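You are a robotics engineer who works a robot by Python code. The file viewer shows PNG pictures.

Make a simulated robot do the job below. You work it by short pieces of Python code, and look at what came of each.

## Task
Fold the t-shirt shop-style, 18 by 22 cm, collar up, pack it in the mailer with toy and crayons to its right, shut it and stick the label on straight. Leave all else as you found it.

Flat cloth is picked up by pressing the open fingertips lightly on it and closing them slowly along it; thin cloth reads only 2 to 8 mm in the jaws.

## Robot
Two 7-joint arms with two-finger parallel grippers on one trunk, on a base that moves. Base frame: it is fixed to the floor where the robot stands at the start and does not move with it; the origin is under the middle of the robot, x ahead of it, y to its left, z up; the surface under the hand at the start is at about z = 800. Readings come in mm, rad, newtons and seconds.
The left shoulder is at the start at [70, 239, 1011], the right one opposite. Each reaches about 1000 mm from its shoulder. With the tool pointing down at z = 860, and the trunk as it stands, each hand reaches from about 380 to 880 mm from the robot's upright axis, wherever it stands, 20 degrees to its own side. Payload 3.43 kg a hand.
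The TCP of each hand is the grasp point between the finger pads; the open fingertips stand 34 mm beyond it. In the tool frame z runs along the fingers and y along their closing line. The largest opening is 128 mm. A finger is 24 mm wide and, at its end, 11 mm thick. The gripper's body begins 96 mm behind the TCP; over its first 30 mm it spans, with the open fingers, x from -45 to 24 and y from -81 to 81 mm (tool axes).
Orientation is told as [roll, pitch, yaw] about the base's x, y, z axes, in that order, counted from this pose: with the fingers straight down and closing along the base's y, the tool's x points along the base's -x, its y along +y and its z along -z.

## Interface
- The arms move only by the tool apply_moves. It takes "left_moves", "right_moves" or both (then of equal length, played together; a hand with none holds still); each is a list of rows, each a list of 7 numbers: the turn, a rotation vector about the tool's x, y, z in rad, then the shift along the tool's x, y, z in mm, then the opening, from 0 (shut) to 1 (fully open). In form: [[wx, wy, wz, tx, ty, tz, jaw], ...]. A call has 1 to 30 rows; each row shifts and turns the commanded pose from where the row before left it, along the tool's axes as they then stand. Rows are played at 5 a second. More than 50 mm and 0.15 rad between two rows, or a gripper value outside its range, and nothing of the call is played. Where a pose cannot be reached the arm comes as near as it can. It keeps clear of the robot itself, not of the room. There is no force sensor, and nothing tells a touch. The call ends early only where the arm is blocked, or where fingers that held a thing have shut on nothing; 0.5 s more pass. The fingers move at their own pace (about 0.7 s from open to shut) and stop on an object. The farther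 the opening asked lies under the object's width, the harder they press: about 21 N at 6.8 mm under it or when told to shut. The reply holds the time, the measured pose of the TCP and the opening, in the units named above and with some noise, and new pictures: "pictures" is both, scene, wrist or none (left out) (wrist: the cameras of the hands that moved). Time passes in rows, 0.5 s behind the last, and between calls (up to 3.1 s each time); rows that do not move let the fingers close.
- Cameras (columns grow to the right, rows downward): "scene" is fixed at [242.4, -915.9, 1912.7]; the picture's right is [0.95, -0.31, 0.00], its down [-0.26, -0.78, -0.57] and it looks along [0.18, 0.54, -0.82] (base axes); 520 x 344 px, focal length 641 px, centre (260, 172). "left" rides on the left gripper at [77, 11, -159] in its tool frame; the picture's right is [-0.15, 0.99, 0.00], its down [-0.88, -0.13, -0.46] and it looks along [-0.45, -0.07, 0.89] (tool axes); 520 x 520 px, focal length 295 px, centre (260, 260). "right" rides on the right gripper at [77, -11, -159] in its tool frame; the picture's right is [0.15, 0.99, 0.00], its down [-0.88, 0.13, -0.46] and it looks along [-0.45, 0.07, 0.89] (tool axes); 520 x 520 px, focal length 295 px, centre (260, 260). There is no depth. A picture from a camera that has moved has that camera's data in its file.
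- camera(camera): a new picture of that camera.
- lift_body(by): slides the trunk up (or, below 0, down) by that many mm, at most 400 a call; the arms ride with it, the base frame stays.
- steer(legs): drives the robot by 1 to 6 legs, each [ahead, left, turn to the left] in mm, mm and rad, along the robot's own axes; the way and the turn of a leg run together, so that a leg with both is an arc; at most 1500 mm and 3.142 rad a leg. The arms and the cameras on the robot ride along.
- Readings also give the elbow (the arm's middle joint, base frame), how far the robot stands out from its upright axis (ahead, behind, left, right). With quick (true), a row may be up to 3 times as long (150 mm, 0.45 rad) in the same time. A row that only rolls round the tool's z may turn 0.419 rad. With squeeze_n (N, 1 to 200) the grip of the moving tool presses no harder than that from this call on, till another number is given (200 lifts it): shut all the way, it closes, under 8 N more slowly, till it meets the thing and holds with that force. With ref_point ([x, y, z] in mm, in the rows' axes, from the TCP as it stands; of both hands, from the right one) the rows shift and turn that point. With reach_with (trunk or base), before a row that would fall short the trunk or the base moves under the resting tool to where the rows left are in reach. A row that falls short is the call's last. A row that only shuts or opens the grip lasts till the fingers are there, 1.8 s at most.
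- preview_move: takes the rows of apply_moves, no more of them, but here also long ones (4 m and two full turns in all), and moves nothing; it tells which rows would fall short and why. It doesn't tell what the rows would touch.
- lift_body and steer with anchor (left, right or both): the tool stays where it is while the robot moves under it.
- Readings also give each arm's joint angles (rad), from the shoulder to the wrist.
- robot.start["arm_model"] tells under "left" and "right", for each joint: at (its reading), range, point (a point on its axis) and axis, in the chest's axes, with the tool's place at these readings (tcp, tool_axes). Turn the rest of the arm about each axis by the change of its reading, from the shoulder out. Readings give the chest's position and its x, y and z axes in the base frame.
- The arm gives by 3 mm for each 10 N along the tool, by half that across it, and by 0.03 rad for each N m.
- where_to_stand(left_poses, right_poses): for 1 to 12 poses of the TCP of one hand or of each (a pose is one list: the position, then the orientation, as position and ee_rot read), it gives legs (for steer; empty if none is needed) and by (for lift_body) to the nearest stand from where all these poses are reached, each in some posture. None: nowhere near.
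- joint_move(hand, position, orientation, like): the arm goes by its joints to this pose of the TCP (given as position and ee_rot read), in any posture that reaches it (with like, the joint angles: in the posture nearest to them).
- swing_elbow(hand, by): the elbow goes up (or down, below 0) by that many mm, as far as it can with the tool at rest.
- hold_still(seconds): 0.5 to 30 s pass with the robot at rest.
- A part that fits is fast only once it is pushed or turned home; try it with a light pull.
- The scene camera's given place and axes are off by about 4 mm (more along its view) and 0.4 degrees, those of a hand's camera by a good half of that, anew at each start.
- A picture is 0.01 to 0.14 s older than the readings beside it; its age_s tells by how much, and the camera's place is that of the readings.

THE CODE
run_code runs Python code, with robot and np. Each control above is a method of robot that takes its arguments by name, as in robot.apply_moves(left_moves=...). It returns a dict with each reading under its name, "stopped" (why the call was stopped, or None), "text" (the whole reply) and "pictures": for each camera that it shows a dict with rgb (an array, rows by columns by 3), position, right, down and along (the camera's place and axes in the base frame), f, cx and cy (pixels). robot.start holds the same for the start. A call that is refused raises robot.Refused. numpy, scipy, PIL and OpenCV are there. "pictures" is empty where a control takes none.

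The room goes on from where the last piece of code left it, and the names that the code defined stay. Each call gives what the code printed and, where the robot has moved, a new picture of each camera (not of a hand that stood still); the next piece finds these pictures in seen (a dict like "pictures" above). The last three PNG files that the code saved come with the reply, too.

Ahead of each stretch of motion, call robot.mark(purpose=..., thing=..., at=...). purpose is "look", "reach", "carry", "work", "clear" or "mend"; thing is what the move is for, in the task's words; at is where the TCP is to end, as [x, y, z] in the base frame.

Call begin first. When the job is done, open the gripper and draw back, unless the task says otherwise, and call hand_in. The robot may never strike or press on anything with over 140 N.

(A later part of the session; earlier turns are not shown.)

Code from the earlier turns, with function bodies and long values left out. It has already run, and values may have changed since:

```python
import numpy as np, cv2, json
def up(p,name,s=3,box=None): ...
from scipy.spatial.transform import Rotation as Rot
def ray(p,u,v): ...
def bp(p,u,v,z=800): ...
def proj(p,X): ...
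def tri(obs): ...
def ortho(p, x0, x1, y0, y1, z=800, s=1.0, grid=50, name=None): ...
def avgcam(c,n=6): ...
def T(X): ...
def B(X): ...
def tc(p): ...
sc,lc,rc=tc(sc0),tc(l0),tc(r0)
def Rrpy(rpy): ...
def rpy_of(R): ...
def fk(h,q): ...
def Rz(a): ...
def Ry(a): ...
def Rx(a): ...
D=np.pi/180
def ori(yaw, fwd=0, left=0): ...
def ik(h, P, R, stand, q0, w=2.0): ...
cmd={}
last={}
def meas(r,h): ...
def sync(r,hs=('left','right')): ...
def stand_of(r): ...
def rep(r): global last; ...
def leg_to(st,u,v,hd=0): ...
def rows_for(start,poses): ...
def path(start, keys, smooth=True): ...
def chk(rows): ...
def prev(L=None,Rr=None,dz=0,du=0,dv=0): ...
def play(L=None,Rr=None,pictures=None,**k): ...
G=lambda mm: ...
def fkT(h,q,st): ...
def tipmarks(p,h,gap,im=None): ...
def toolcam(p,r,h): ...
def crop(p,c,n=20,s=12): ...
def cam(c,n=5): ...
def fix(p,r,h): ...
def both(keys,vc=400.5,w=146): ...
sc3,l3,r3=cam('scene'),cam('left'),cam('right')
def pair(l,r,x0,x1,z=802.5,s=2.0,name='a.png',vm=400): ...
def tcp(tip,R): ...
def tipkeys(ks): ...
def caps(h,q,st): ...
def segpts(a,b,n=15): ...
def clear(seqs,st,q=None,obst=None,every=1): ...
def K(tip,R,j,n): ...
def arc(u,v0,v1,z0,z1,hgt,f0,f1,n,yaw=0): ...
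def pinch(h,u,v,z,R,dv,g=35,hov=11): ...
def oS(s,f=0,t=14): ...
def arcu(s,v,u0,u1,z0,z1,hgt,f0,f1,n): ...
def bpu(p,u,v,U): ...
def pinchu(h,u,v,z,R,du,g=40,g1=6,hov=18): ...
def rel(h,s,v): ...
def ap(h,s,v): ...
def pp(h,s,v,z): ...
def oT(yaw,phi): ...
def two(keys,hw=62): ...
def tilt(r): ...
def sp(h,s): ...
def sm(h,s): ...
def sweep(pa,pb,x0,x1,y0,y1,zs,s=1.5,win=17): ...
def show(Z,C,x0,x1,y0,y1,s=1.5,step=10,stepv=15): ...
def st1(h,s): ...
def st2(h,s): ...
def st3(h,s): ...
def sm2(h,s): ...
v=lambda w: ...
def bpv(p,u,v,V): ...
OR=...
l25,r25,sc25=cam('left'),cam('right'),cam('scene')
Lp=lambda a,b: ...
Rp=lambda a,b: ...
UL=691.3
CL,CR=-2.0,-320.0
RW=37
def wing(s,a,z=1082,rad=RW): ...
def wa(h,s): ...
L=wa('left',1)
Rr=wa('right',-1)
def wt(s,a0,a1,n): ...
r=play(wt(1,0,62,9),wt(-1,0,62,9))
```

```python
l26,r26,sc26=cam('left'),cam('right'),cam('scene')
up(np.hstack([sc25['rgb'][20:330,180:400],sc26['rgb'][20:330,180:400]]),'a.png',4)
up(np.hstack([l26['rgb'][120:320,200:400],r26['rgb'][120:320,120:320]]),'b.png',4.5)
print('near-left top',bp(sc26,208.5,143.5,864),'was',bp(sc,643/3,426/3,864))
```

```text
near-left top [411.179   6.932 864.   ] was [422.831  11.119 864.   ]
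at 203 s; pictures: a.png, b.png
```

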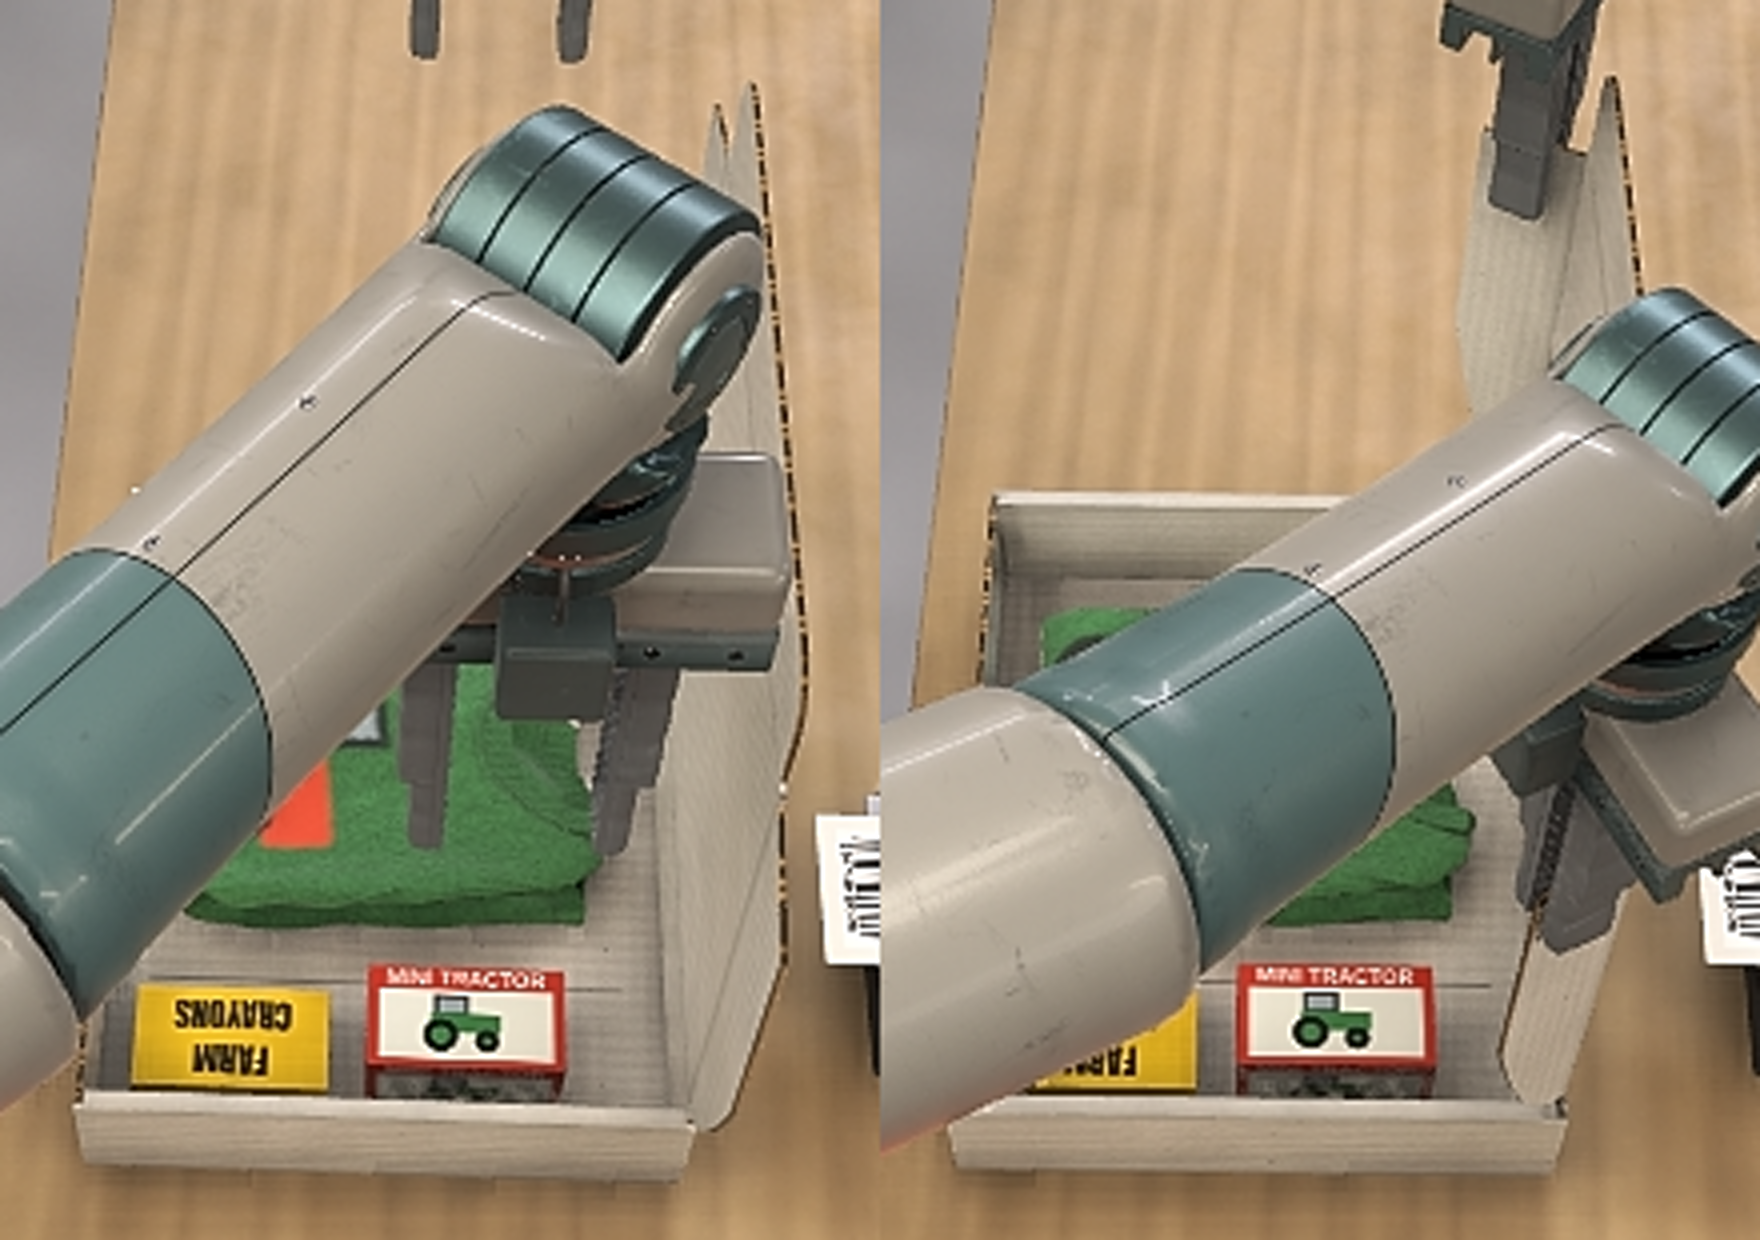

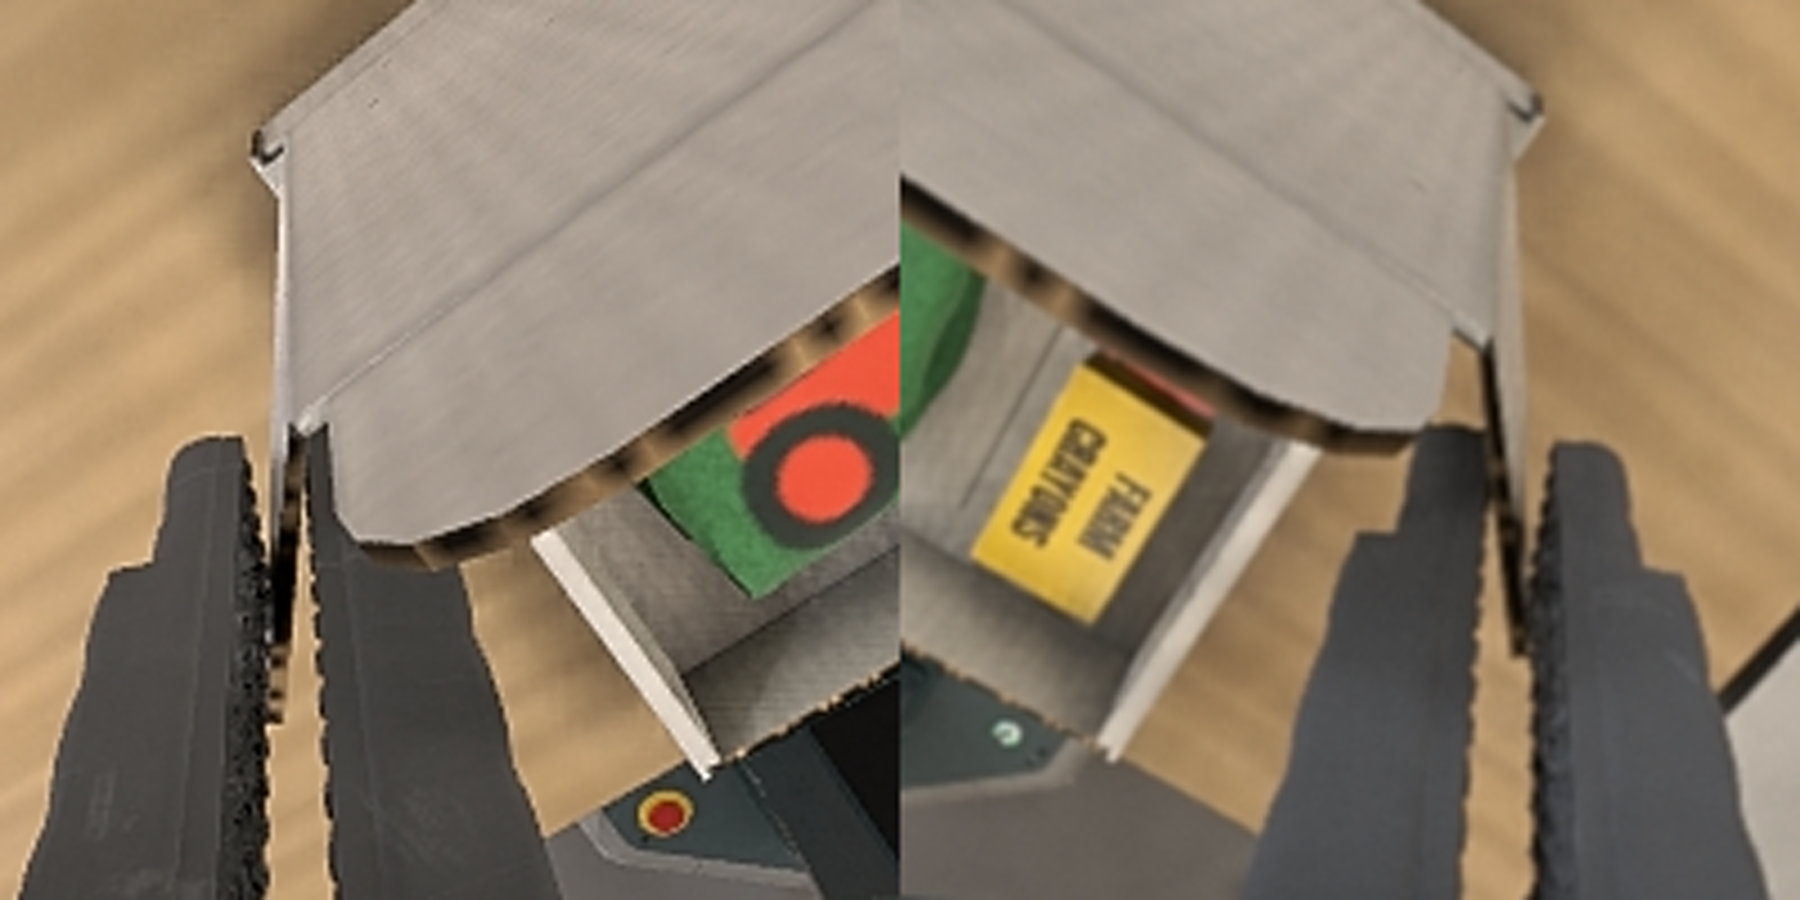

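```python
ps=cam('scene',8); pl=cam('left',6); pr=cam('right',6)
print(ps.keys())
```

```text
dict_keys(['position', 'right', 'down', 'along', 'f', 'cx', 'cy', 'age_s', 'rgb'])
at 203 s; pictures: none, as the robot has not moved
```

```python
up(ps,'s.png',3,(150,30,450,280)); up(pl,'l.png',2); up(pr,'r.png',2)
for p in (pl,pr): print(np.round(p['position'],1),np.round(p['along'],2),np.round(p['right'],2))
```

```text
[ 723.1  -25.9 1274. ] [-0.37  0.27 -0.89] [-0.59 -0.81 -0.  ]
[ 722.9 -295.3 1273.5] [-0.37 -0.28 -0.89] [ 0.59 -0.81  0.  ]
at 203 s; pictures: s.png, l.png, r.png
```

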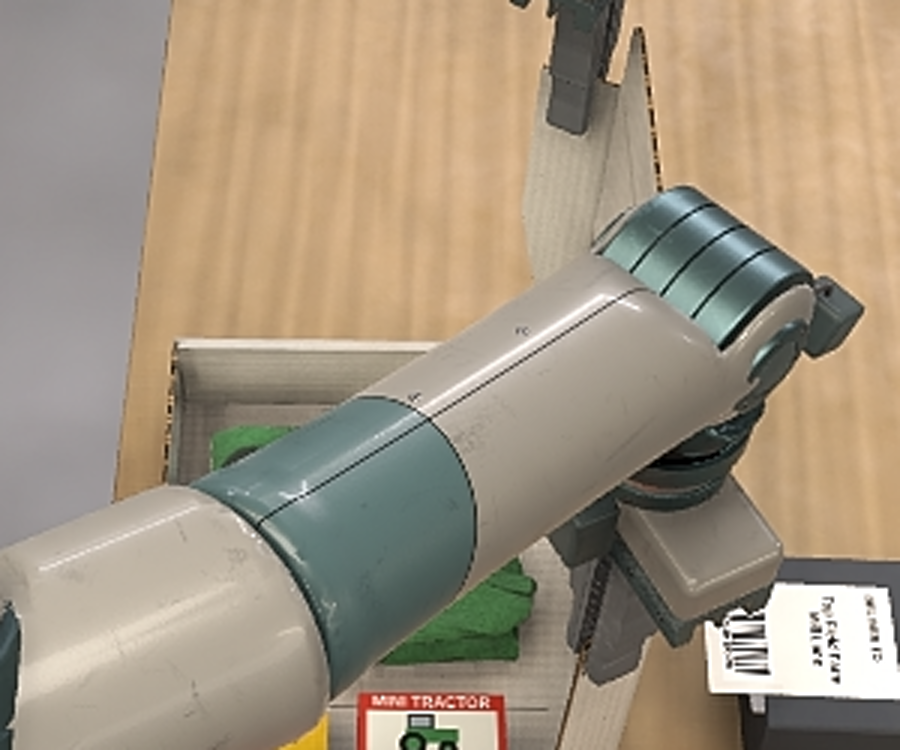

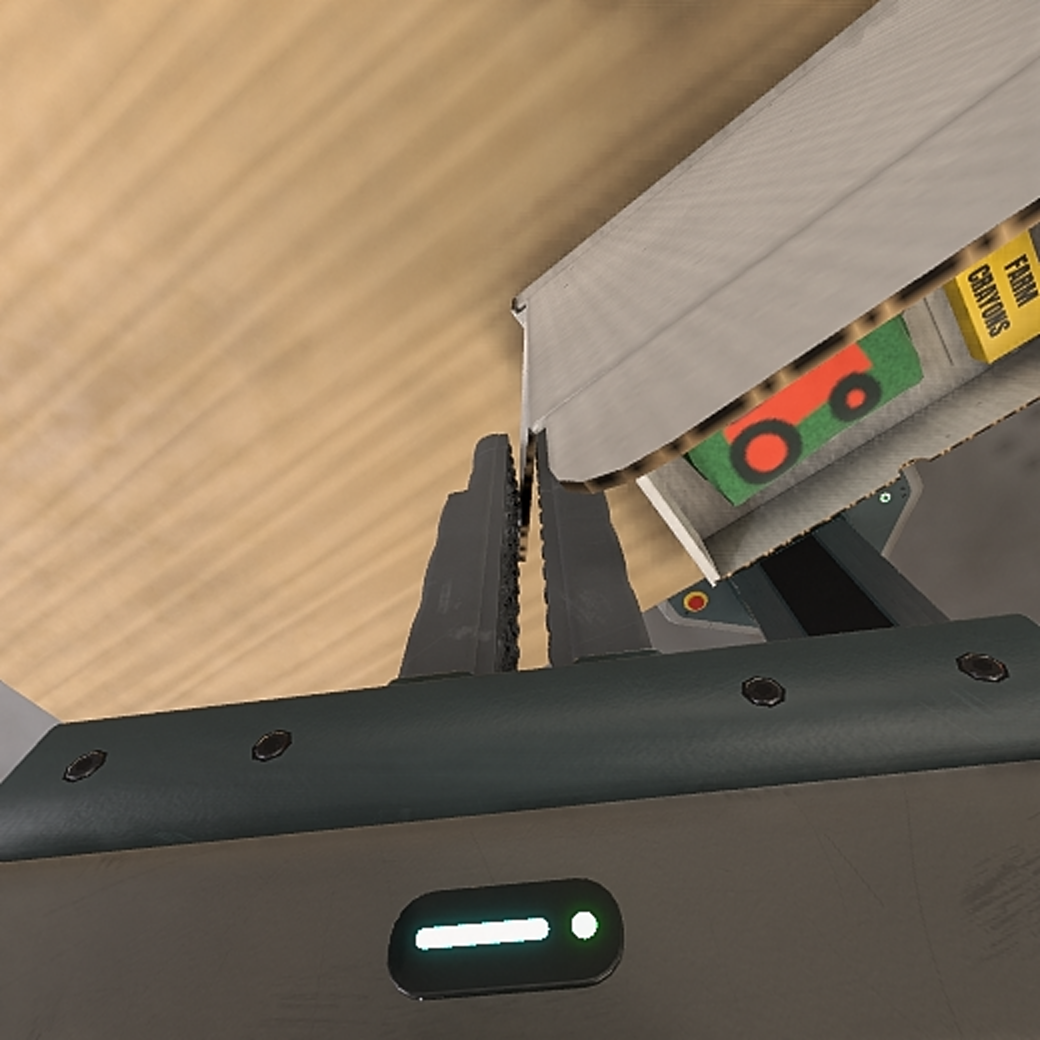

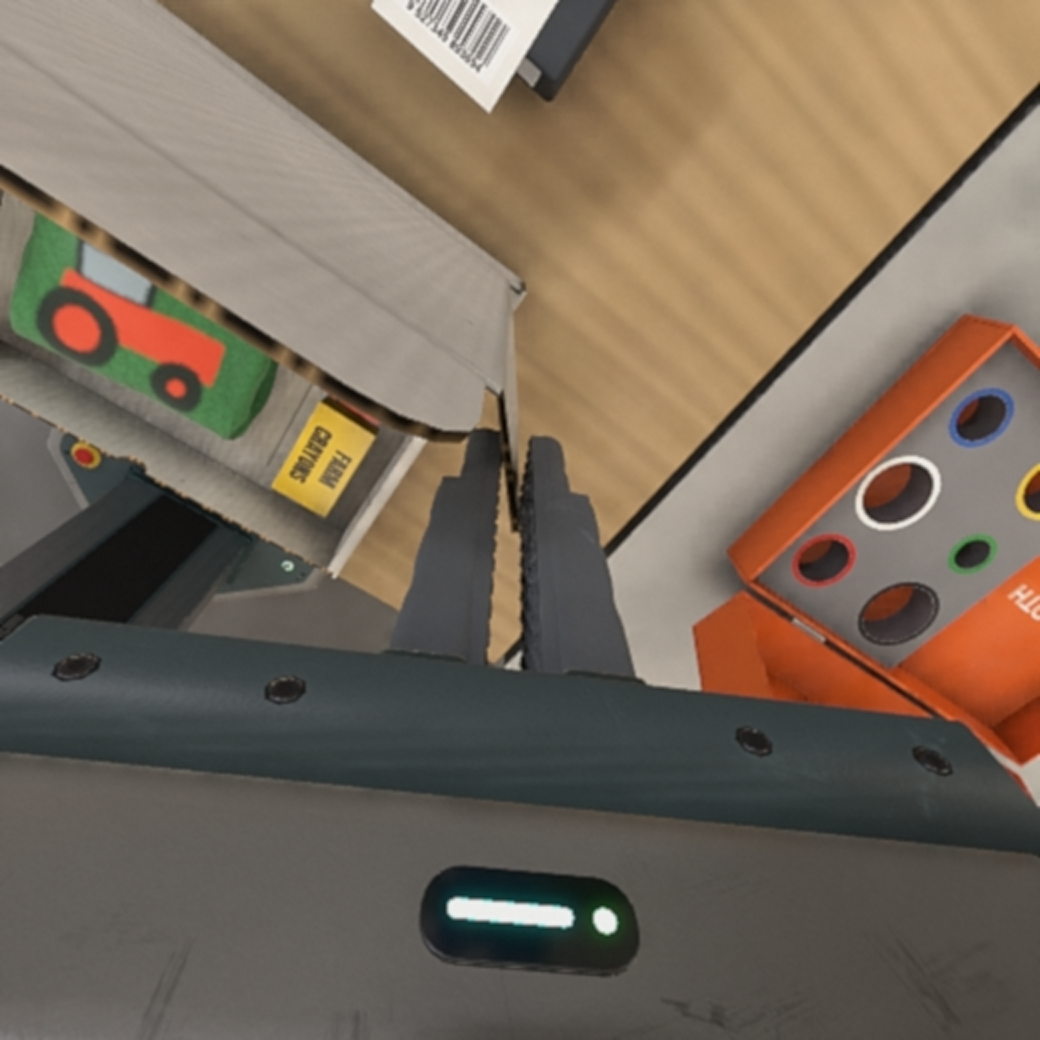

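```python
up(pl,'l.png',6,(220,130,380,290)); up(pr,'r.png',6,(170,120,330,280))
for z in (1124,1130):
    print(z,bp(pl,267.5,215.5,z).round(1),bp(pr,250,196,z).round(1))
print('hinge',bp(pl,260,149,864).round(1),bp(pr,258,140,864).round(1))
print('topcrease L',[bp(pl,x/2,y/2,1130).round(1) for x,y in ((540,428),(800,234),(1040,55))])
print('topcrease R',[bp(pr,x/2,y/2,1130).round(1) for x,y in ((485,385),(240,210),(0,35))])
print('top edge L',[bp(pl,x/2,y/2,1188).round(1) for x,y in ((640,462),(800,358),(1040,200))])
print('top edge R',[bp(pr,x/2,y/2,1188).round(1) for x,y in ((390,412),(200,292),(0,168))])
print('hinge L',[bp(pl,x/2,y/2,864).round(1) for x,y in ((522,297),(700,150),(880,2))])
print('hinge R',[bp(pr,x/2,y/2,864).round(1) for x,y in ((515,276),(330,140),(143,0))])
for h in ('left','right'): print(h,np.round(meas(last,h)[0],1),cmd[h][0].round(1))
```

```text
1124 [ 679.8    1.4 1124. ] [ 687.6 -315.8 1124. ]
1130 [ 681.6    0.3 1130. ] [ 689. -315. 1130.]
hinge [684.6   3.9 864. ] [ 691.9 -317.5  864. ]
topcrease L [array([ 681.5,   -1.2, 1130. ]), array([ 684.1,  -72.9, 1130. ]), array([ 686. , -123.6, 1130. ])]
topcrease R [array([ 688.3, -311.1, 1130. ]), array([ 688.2, -247. , 1130. ]), array([ 688.7, -197.7, 1130. ])]
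top edge L [array([ 684.6,  -20.6, 1188. ]), array([ 684.8,  -47.4, 1188. ]), array([ 685.5,  -80.3, 1188. ])]
top edge R [array([ 690.6, -295.6, 1188. ]), array([ 689.8, -266.3, 1188. ]), array([ 688.9, -240.6, 1188. ])]
hinge L [array([684.4,   2.5, 864. ]), array([ 688.6, -130.5,  864. ]), array([ 691.8, -240.6,  864. ])]
hinge R [array([ 693.5, -315.5,  864. ]), array([ 688.9, -184.8,  864. ]), array([686.1, -74.4, 864. ])]
left [ 659.8   17.9 1114.9] [ 659.2   15.9 1116. ]
right [ 659.  -338.7 1115.1] [ 659.2 -336.9 1116. ]
at 203 s; pictures: l.png, r.png
```

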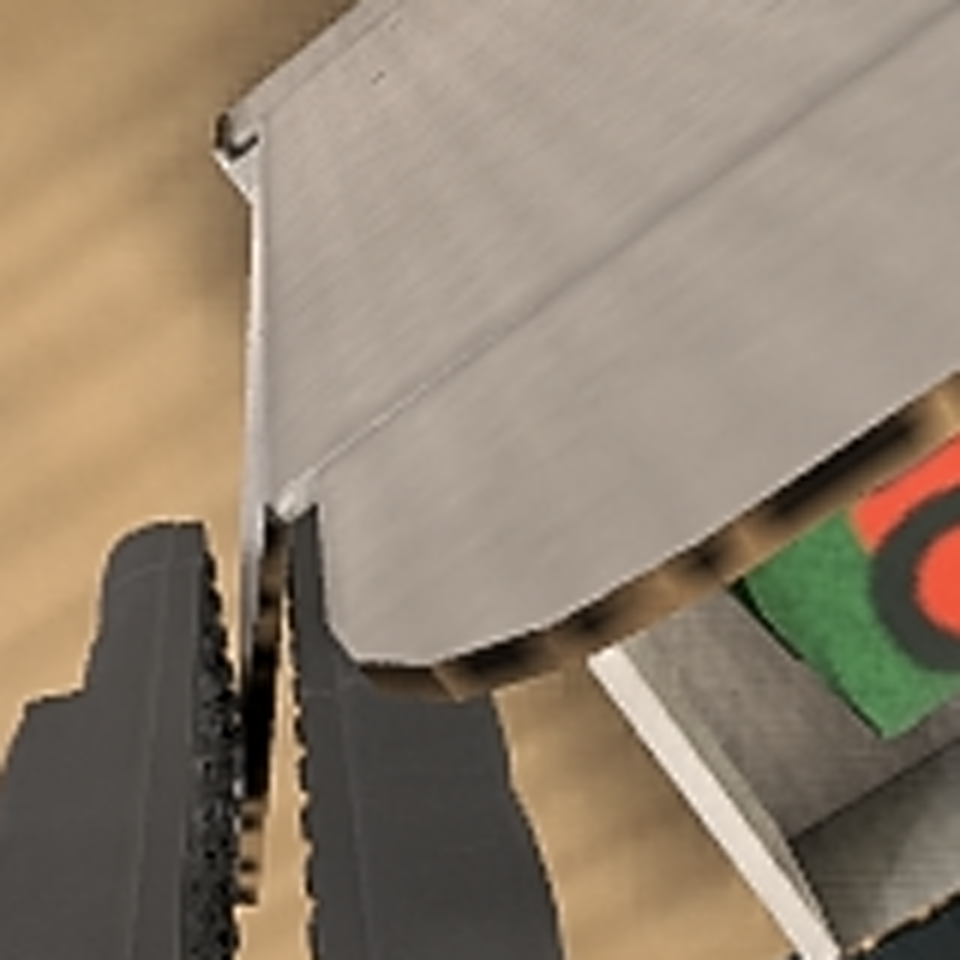

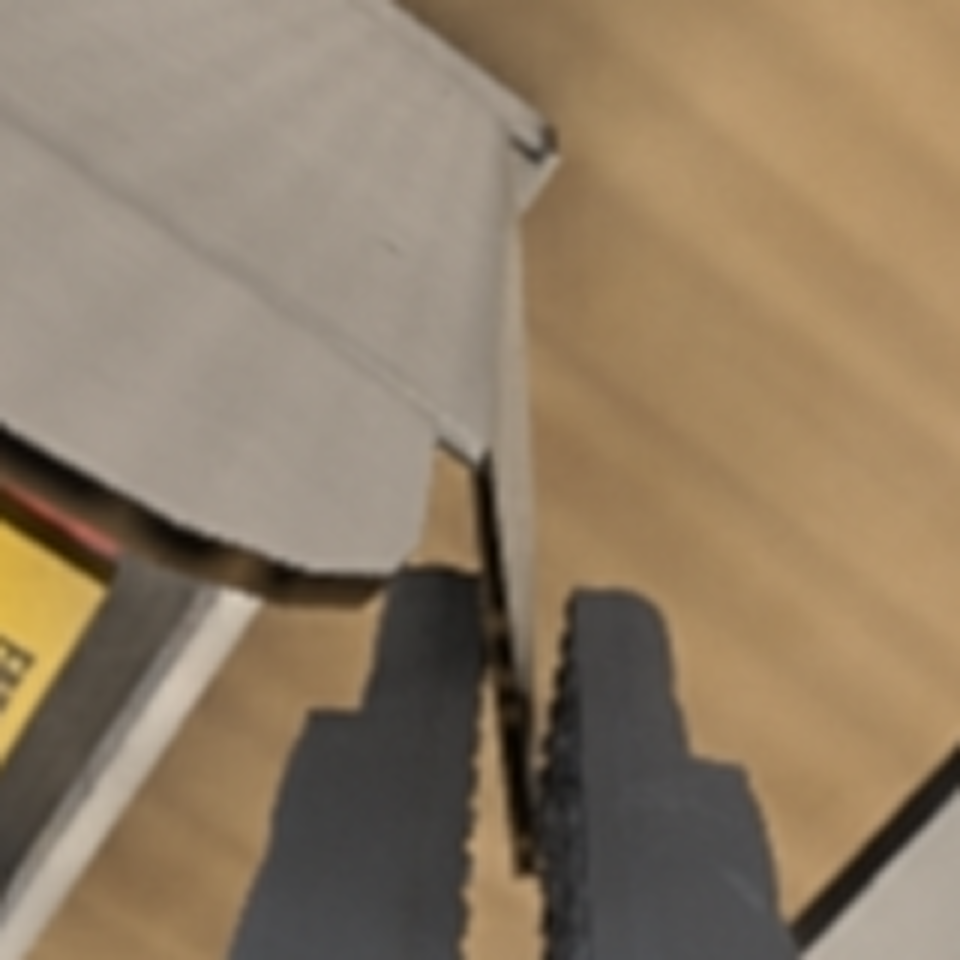

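```python
CRE={'left':np.array([680.5,0.0]),'right':np.array([687.3,-315.0])}
def spin(h,ang,n,start=None,dr=0):
    P,R,j=start or cmd[h]; s=1 if h=='left' else -1; c=np.array([*CRE[h],P[2]]); out=[]
    for t in np.linspace(0,1,n+1)[1:]:
        Q=Rz(s*ang*t*D); d=P-c; d=d*(1+dr*t/np.linalg.norm(d))
        out.append((c+Q@d,Q@R,j))
    return out
L=spin('left',44,7,dr=2); Rr=spin('right',44,7)
L2=spin('left',22,4,L[-1]);R2=spin('right',22,4,Rr[-1])
prev(L+L2,Rr+R2)
st=stand_of(last)
clear({'left':L+L2,'right':Rr+R2},st,obst=OR,every=3)
print(L[-1][0],Rr[-1][0],L2[-1][0],R2[-1][0])
```

```text
{'left_moves': (11, (np.float64(3.1), np.float64(0.11))), 'right_moves': (11, (np.float64(3.9), np.float64(0.11)))} every row is in reach
0 arms 170.0 ('body', 'body') obst 261.0 ('right', 'upper') ik [0. 0.] elb [ 463.  290. 1362.] [ 403. -549. 1411.]
3 arms 143.0 ('body', 'body') obst 261.0 ('right', 'body') ik [0. 0.] elb [ 461.  283. 1371.] [ 402. -538. 1424.]
6 arms 126.0 ('body', 'body') obst 267.0 ('right', 'body') ik [0. 0.] elb [ 461.  273. 1381.] [ 402. -523. 1436.]
9 arms 123.0 ('body', 'body') obst 278.0 ('right', 'body') ik [0. 0.] elb [ 460.  263. 1389.] [ 404. -508. 1446.]
10 arms 124.0 ('body', 'body') obst 283.0 ('right', 'body') ik [0. 0.] elb [ 460.  259. 1391.] [ 404. -502. 1449.]
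[ 652.192   -3.612 1116.   ] [ 651.916 -311.234 1116.   ] [ 655.606  -13.953 1116.   ] [ 655.904 -298.253 1116.   ]
at 203 s; pictures: scene
```

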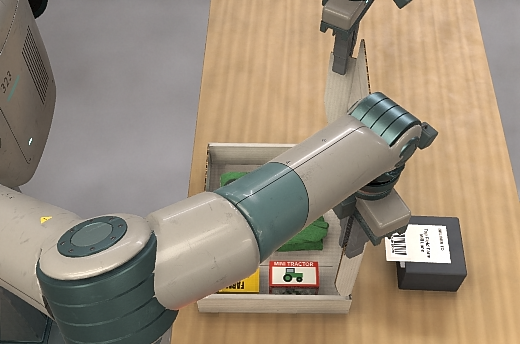

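```python
robot.mark(purpose='work',thing='side wings of the mailer lid',at=B(L[-1][0]).tolist())
r=play(L,Rr)
for h in ('left','right'): print(h,np.round(meas(last,h)[0]-cmd[h][0],1), (Rot.from_matrix(meas(last,h)[1]@cmd[h][1].T).as_rotvec()/D).round(1))
pl=cam('left',4); pr=cam('right',4)
up(pl,'l.png',4,(140,90,400,350)); up(pr,'r.png',4,(120,90,380,350))
```

```text
t 205.0 stopped: None stand [  22.748  -98.013    0.001 1207.4  ]
  left [ 652.    -3.2 1115.1] err [-0.2  0.4 -0.9] rot err [0.003 0.001 0.001] gap 8.0 elbow [ 457.  276. 1380.] q [ 2.03  0.39 -1.9   1.55 -1.14  1.45  1.34]
  right [ 651.3 -312.5 1115.3] err [-0.6 -1.3 -0.7] rot err [-0.005  0.001  0.   ] gap 8.0 elbow [ 405. -542. 1413.] q [ 2.19  0.56 -2.16  1.62 -1.06  1.35  1.13]
left [-0.2  0.4 -0.9] [0.2 0.  0. ]
right [-0.6 -1.3 -0.7] [-0.3  0.1  0. ]
at 205 s; pictures: scene, right, left, l.png, r.png
```

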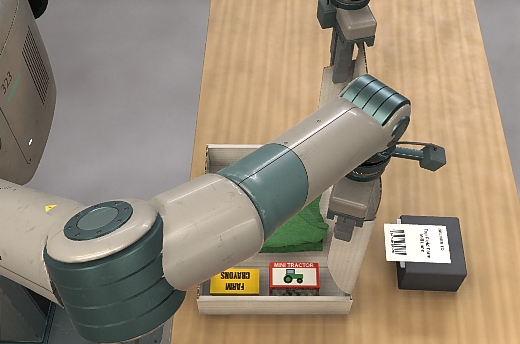

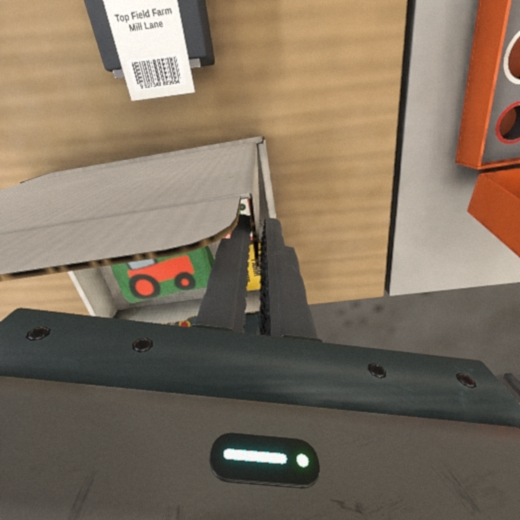

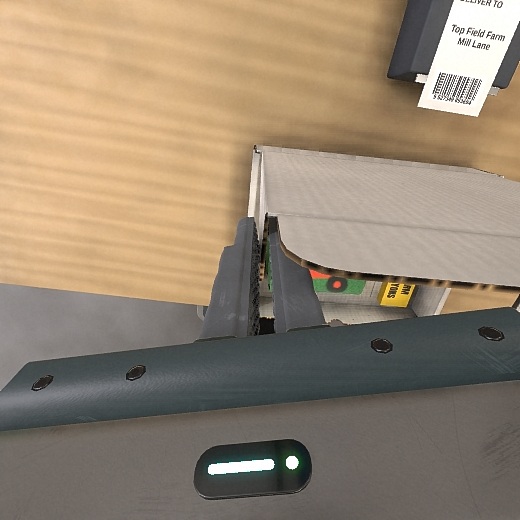

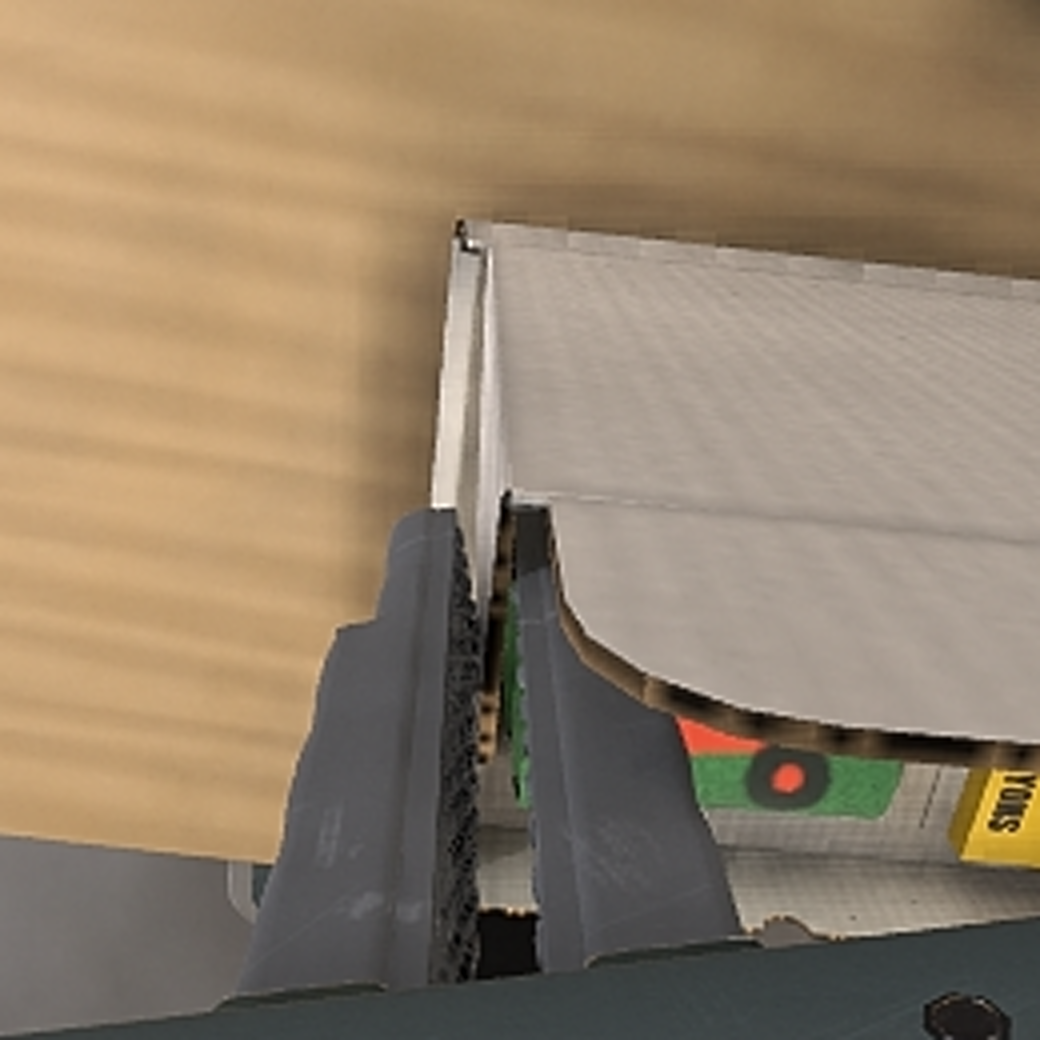

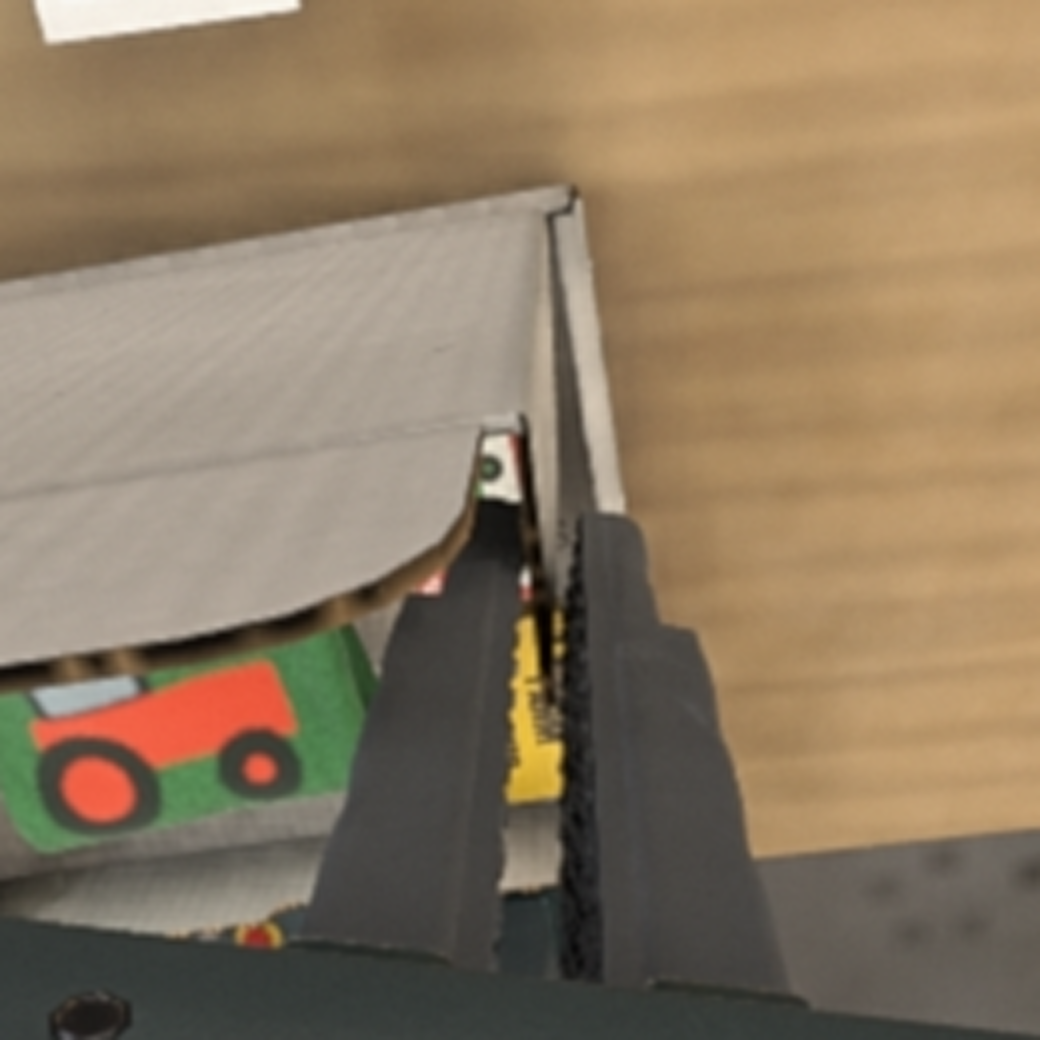

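```python
labL=cam('left',10); labR=cam('right',10); labS=cam('scene',12)
robot.mark(purpose='work',thing='side wings of the mailer lid',at=B(L2[-1][0]).tolist())
r=play(L2,R2)
for h in ('left','right'): print(h,np.round(meas(last,h)[0]-cmd[h][0],1), (Rot.from_matrix(meas(last,h)[1]@cmd[h][1].T).as_rotvec()/D).round(1))
pl=cam('left',6); pr=cam('right',6)
up(pl,'l.png',4,(140,90,400,350)); up(pr,'r.png',4,(120,90,380,350))
```

```text
t 206.4 stopped: None stand [  22.714  -97.919    0.001 1208.   ]
  left [ 655.4  -13.5 1115.1] err [-0.2  0.4 -0.9] rot err [ 0.002  0.001 -0.   ] gap 8.0 elbow [ 456.  261. 1393.] q [ 2.06  0.35 -1.96  1.52 -1.1   1.41  1.71]
  right [ 656.  -298.8 1115.4] err [ 0.1 -0.5 -0.6] rot err [-0.007  0.003  0.003] gap 8.0 elbow [ 409. -523. 1424.] q [ 2.21  0.51 -2.21  1.6  -1.01  1.32  1.5 ]
left [-0.2  0.4 -0.9] [ 0.1  0.1 -0. ]
right [ 0.1 -0.5 -0.6] [-0.4  0.2  0.2]
at 206 s; pictures: scene, right, left, l.png, r.png
```

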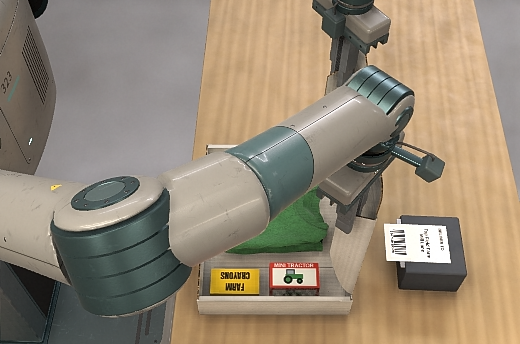

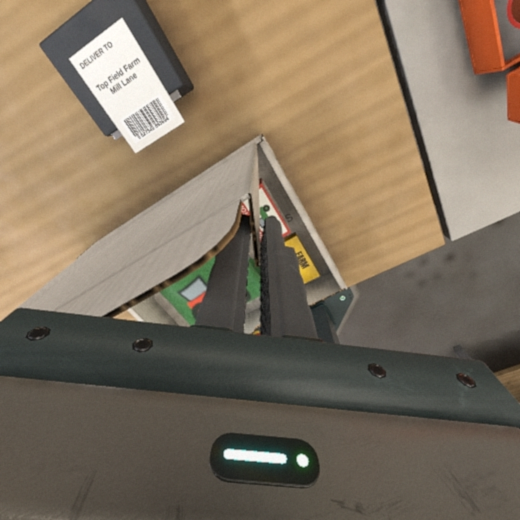

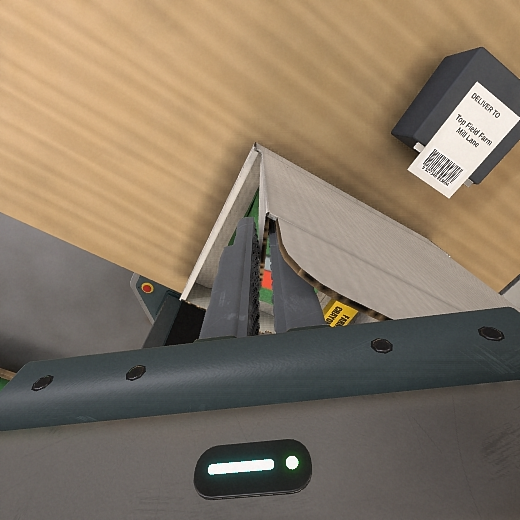

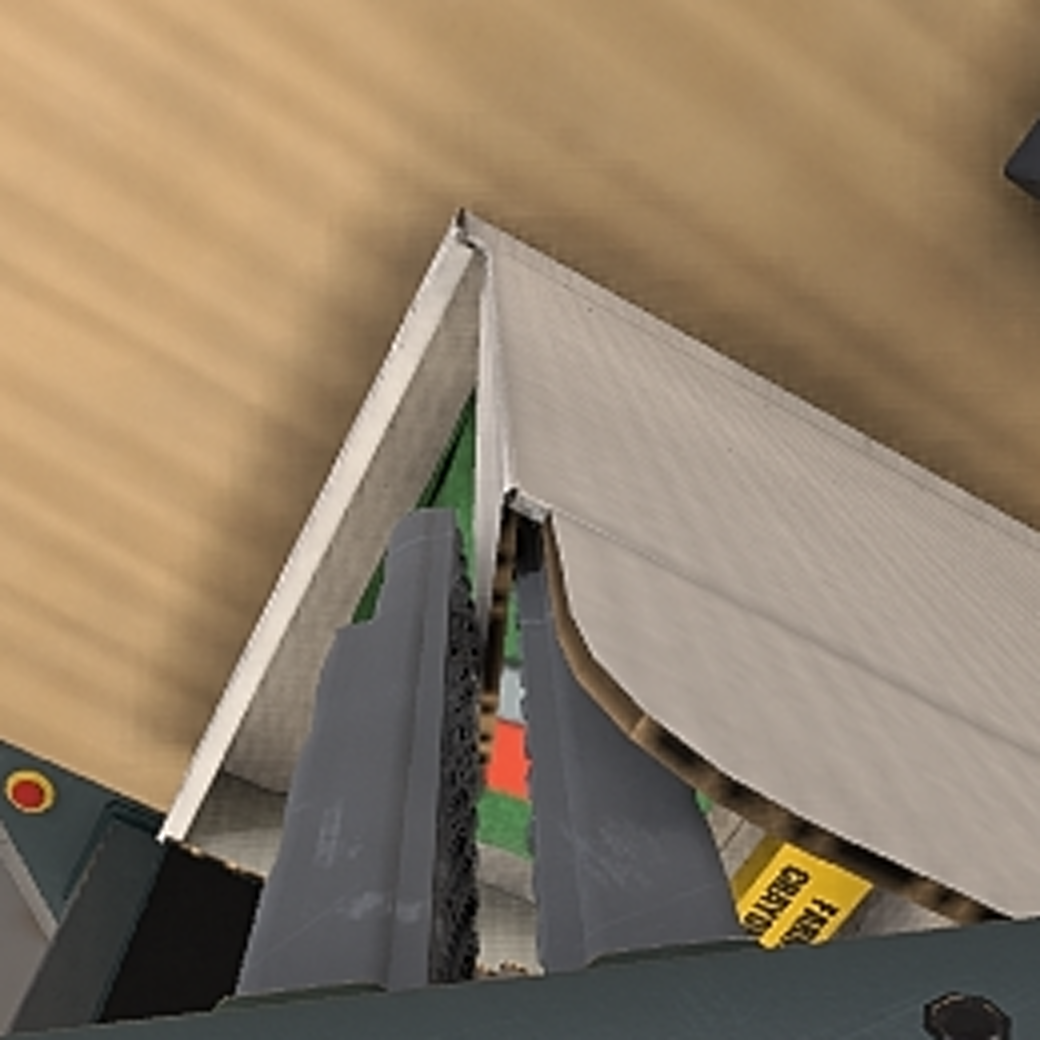

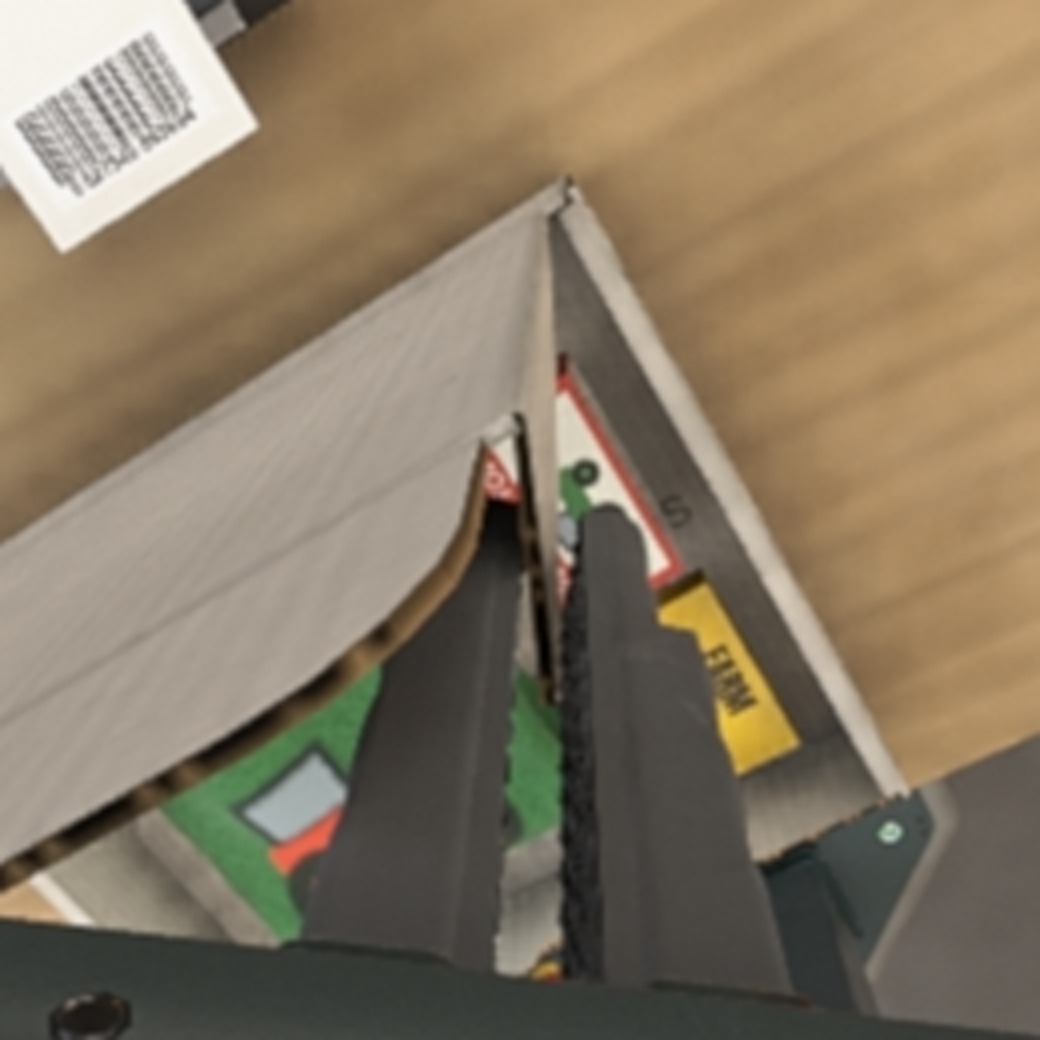

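```python
labL2=cam('left',10); labR2=cam('right',10)
def relz(h):
    P,R,j=cmd[h]; s=1 if h=='left' else -1
    y=R[:,1]; y=y*np.sign(y[1]*s)   # outward
    return path(cmd[h],[(P+y*17,R,G(42),3)])
L=relz('left');Rr=relz('right')
print(L[-1][0],Rr[-1][0])
robot.mark(purpose='clear',thing='side wings of the mailer lid',at=B(L[-1][0]).tolist())
r=play(L,Rr)
pl=cam('left',6); pr=cam('right',6)
up(pl,'l.png',4,(140,90,400,350)); up(pr,'r.png',4,(120,90,380,350))
```

```text
[ 645.14    -0.557 1116.   ] [ 645.437 -311.649 1116.   ]
t 207.5 stopped: None stand [  22.432  -98.021    0.001 1207.8  ]
  left [ 644.6   -1.5 1115.4] err [-0.6 -1.  -0.6] rot err [ 0.003 -0.    -0.   ] gap 42.2 elbow [ 450.  276. 1396.] q [ 2.08  0.39 -1.96  1.58 -1.1   1.4   1.72]
  right [ 645.4 -312.1 1115.2] err [-0.  -0.5 -0.8] rot err [ 0.     0.004 -0.002] gap 42.6 elbow [ 400. -541. 1420.] q [ 2.22  0.56 -2.19  1.64 -1.04  1.32  1.51]
at 208 s; pictures: scene, right, left, l.png, r.png
```

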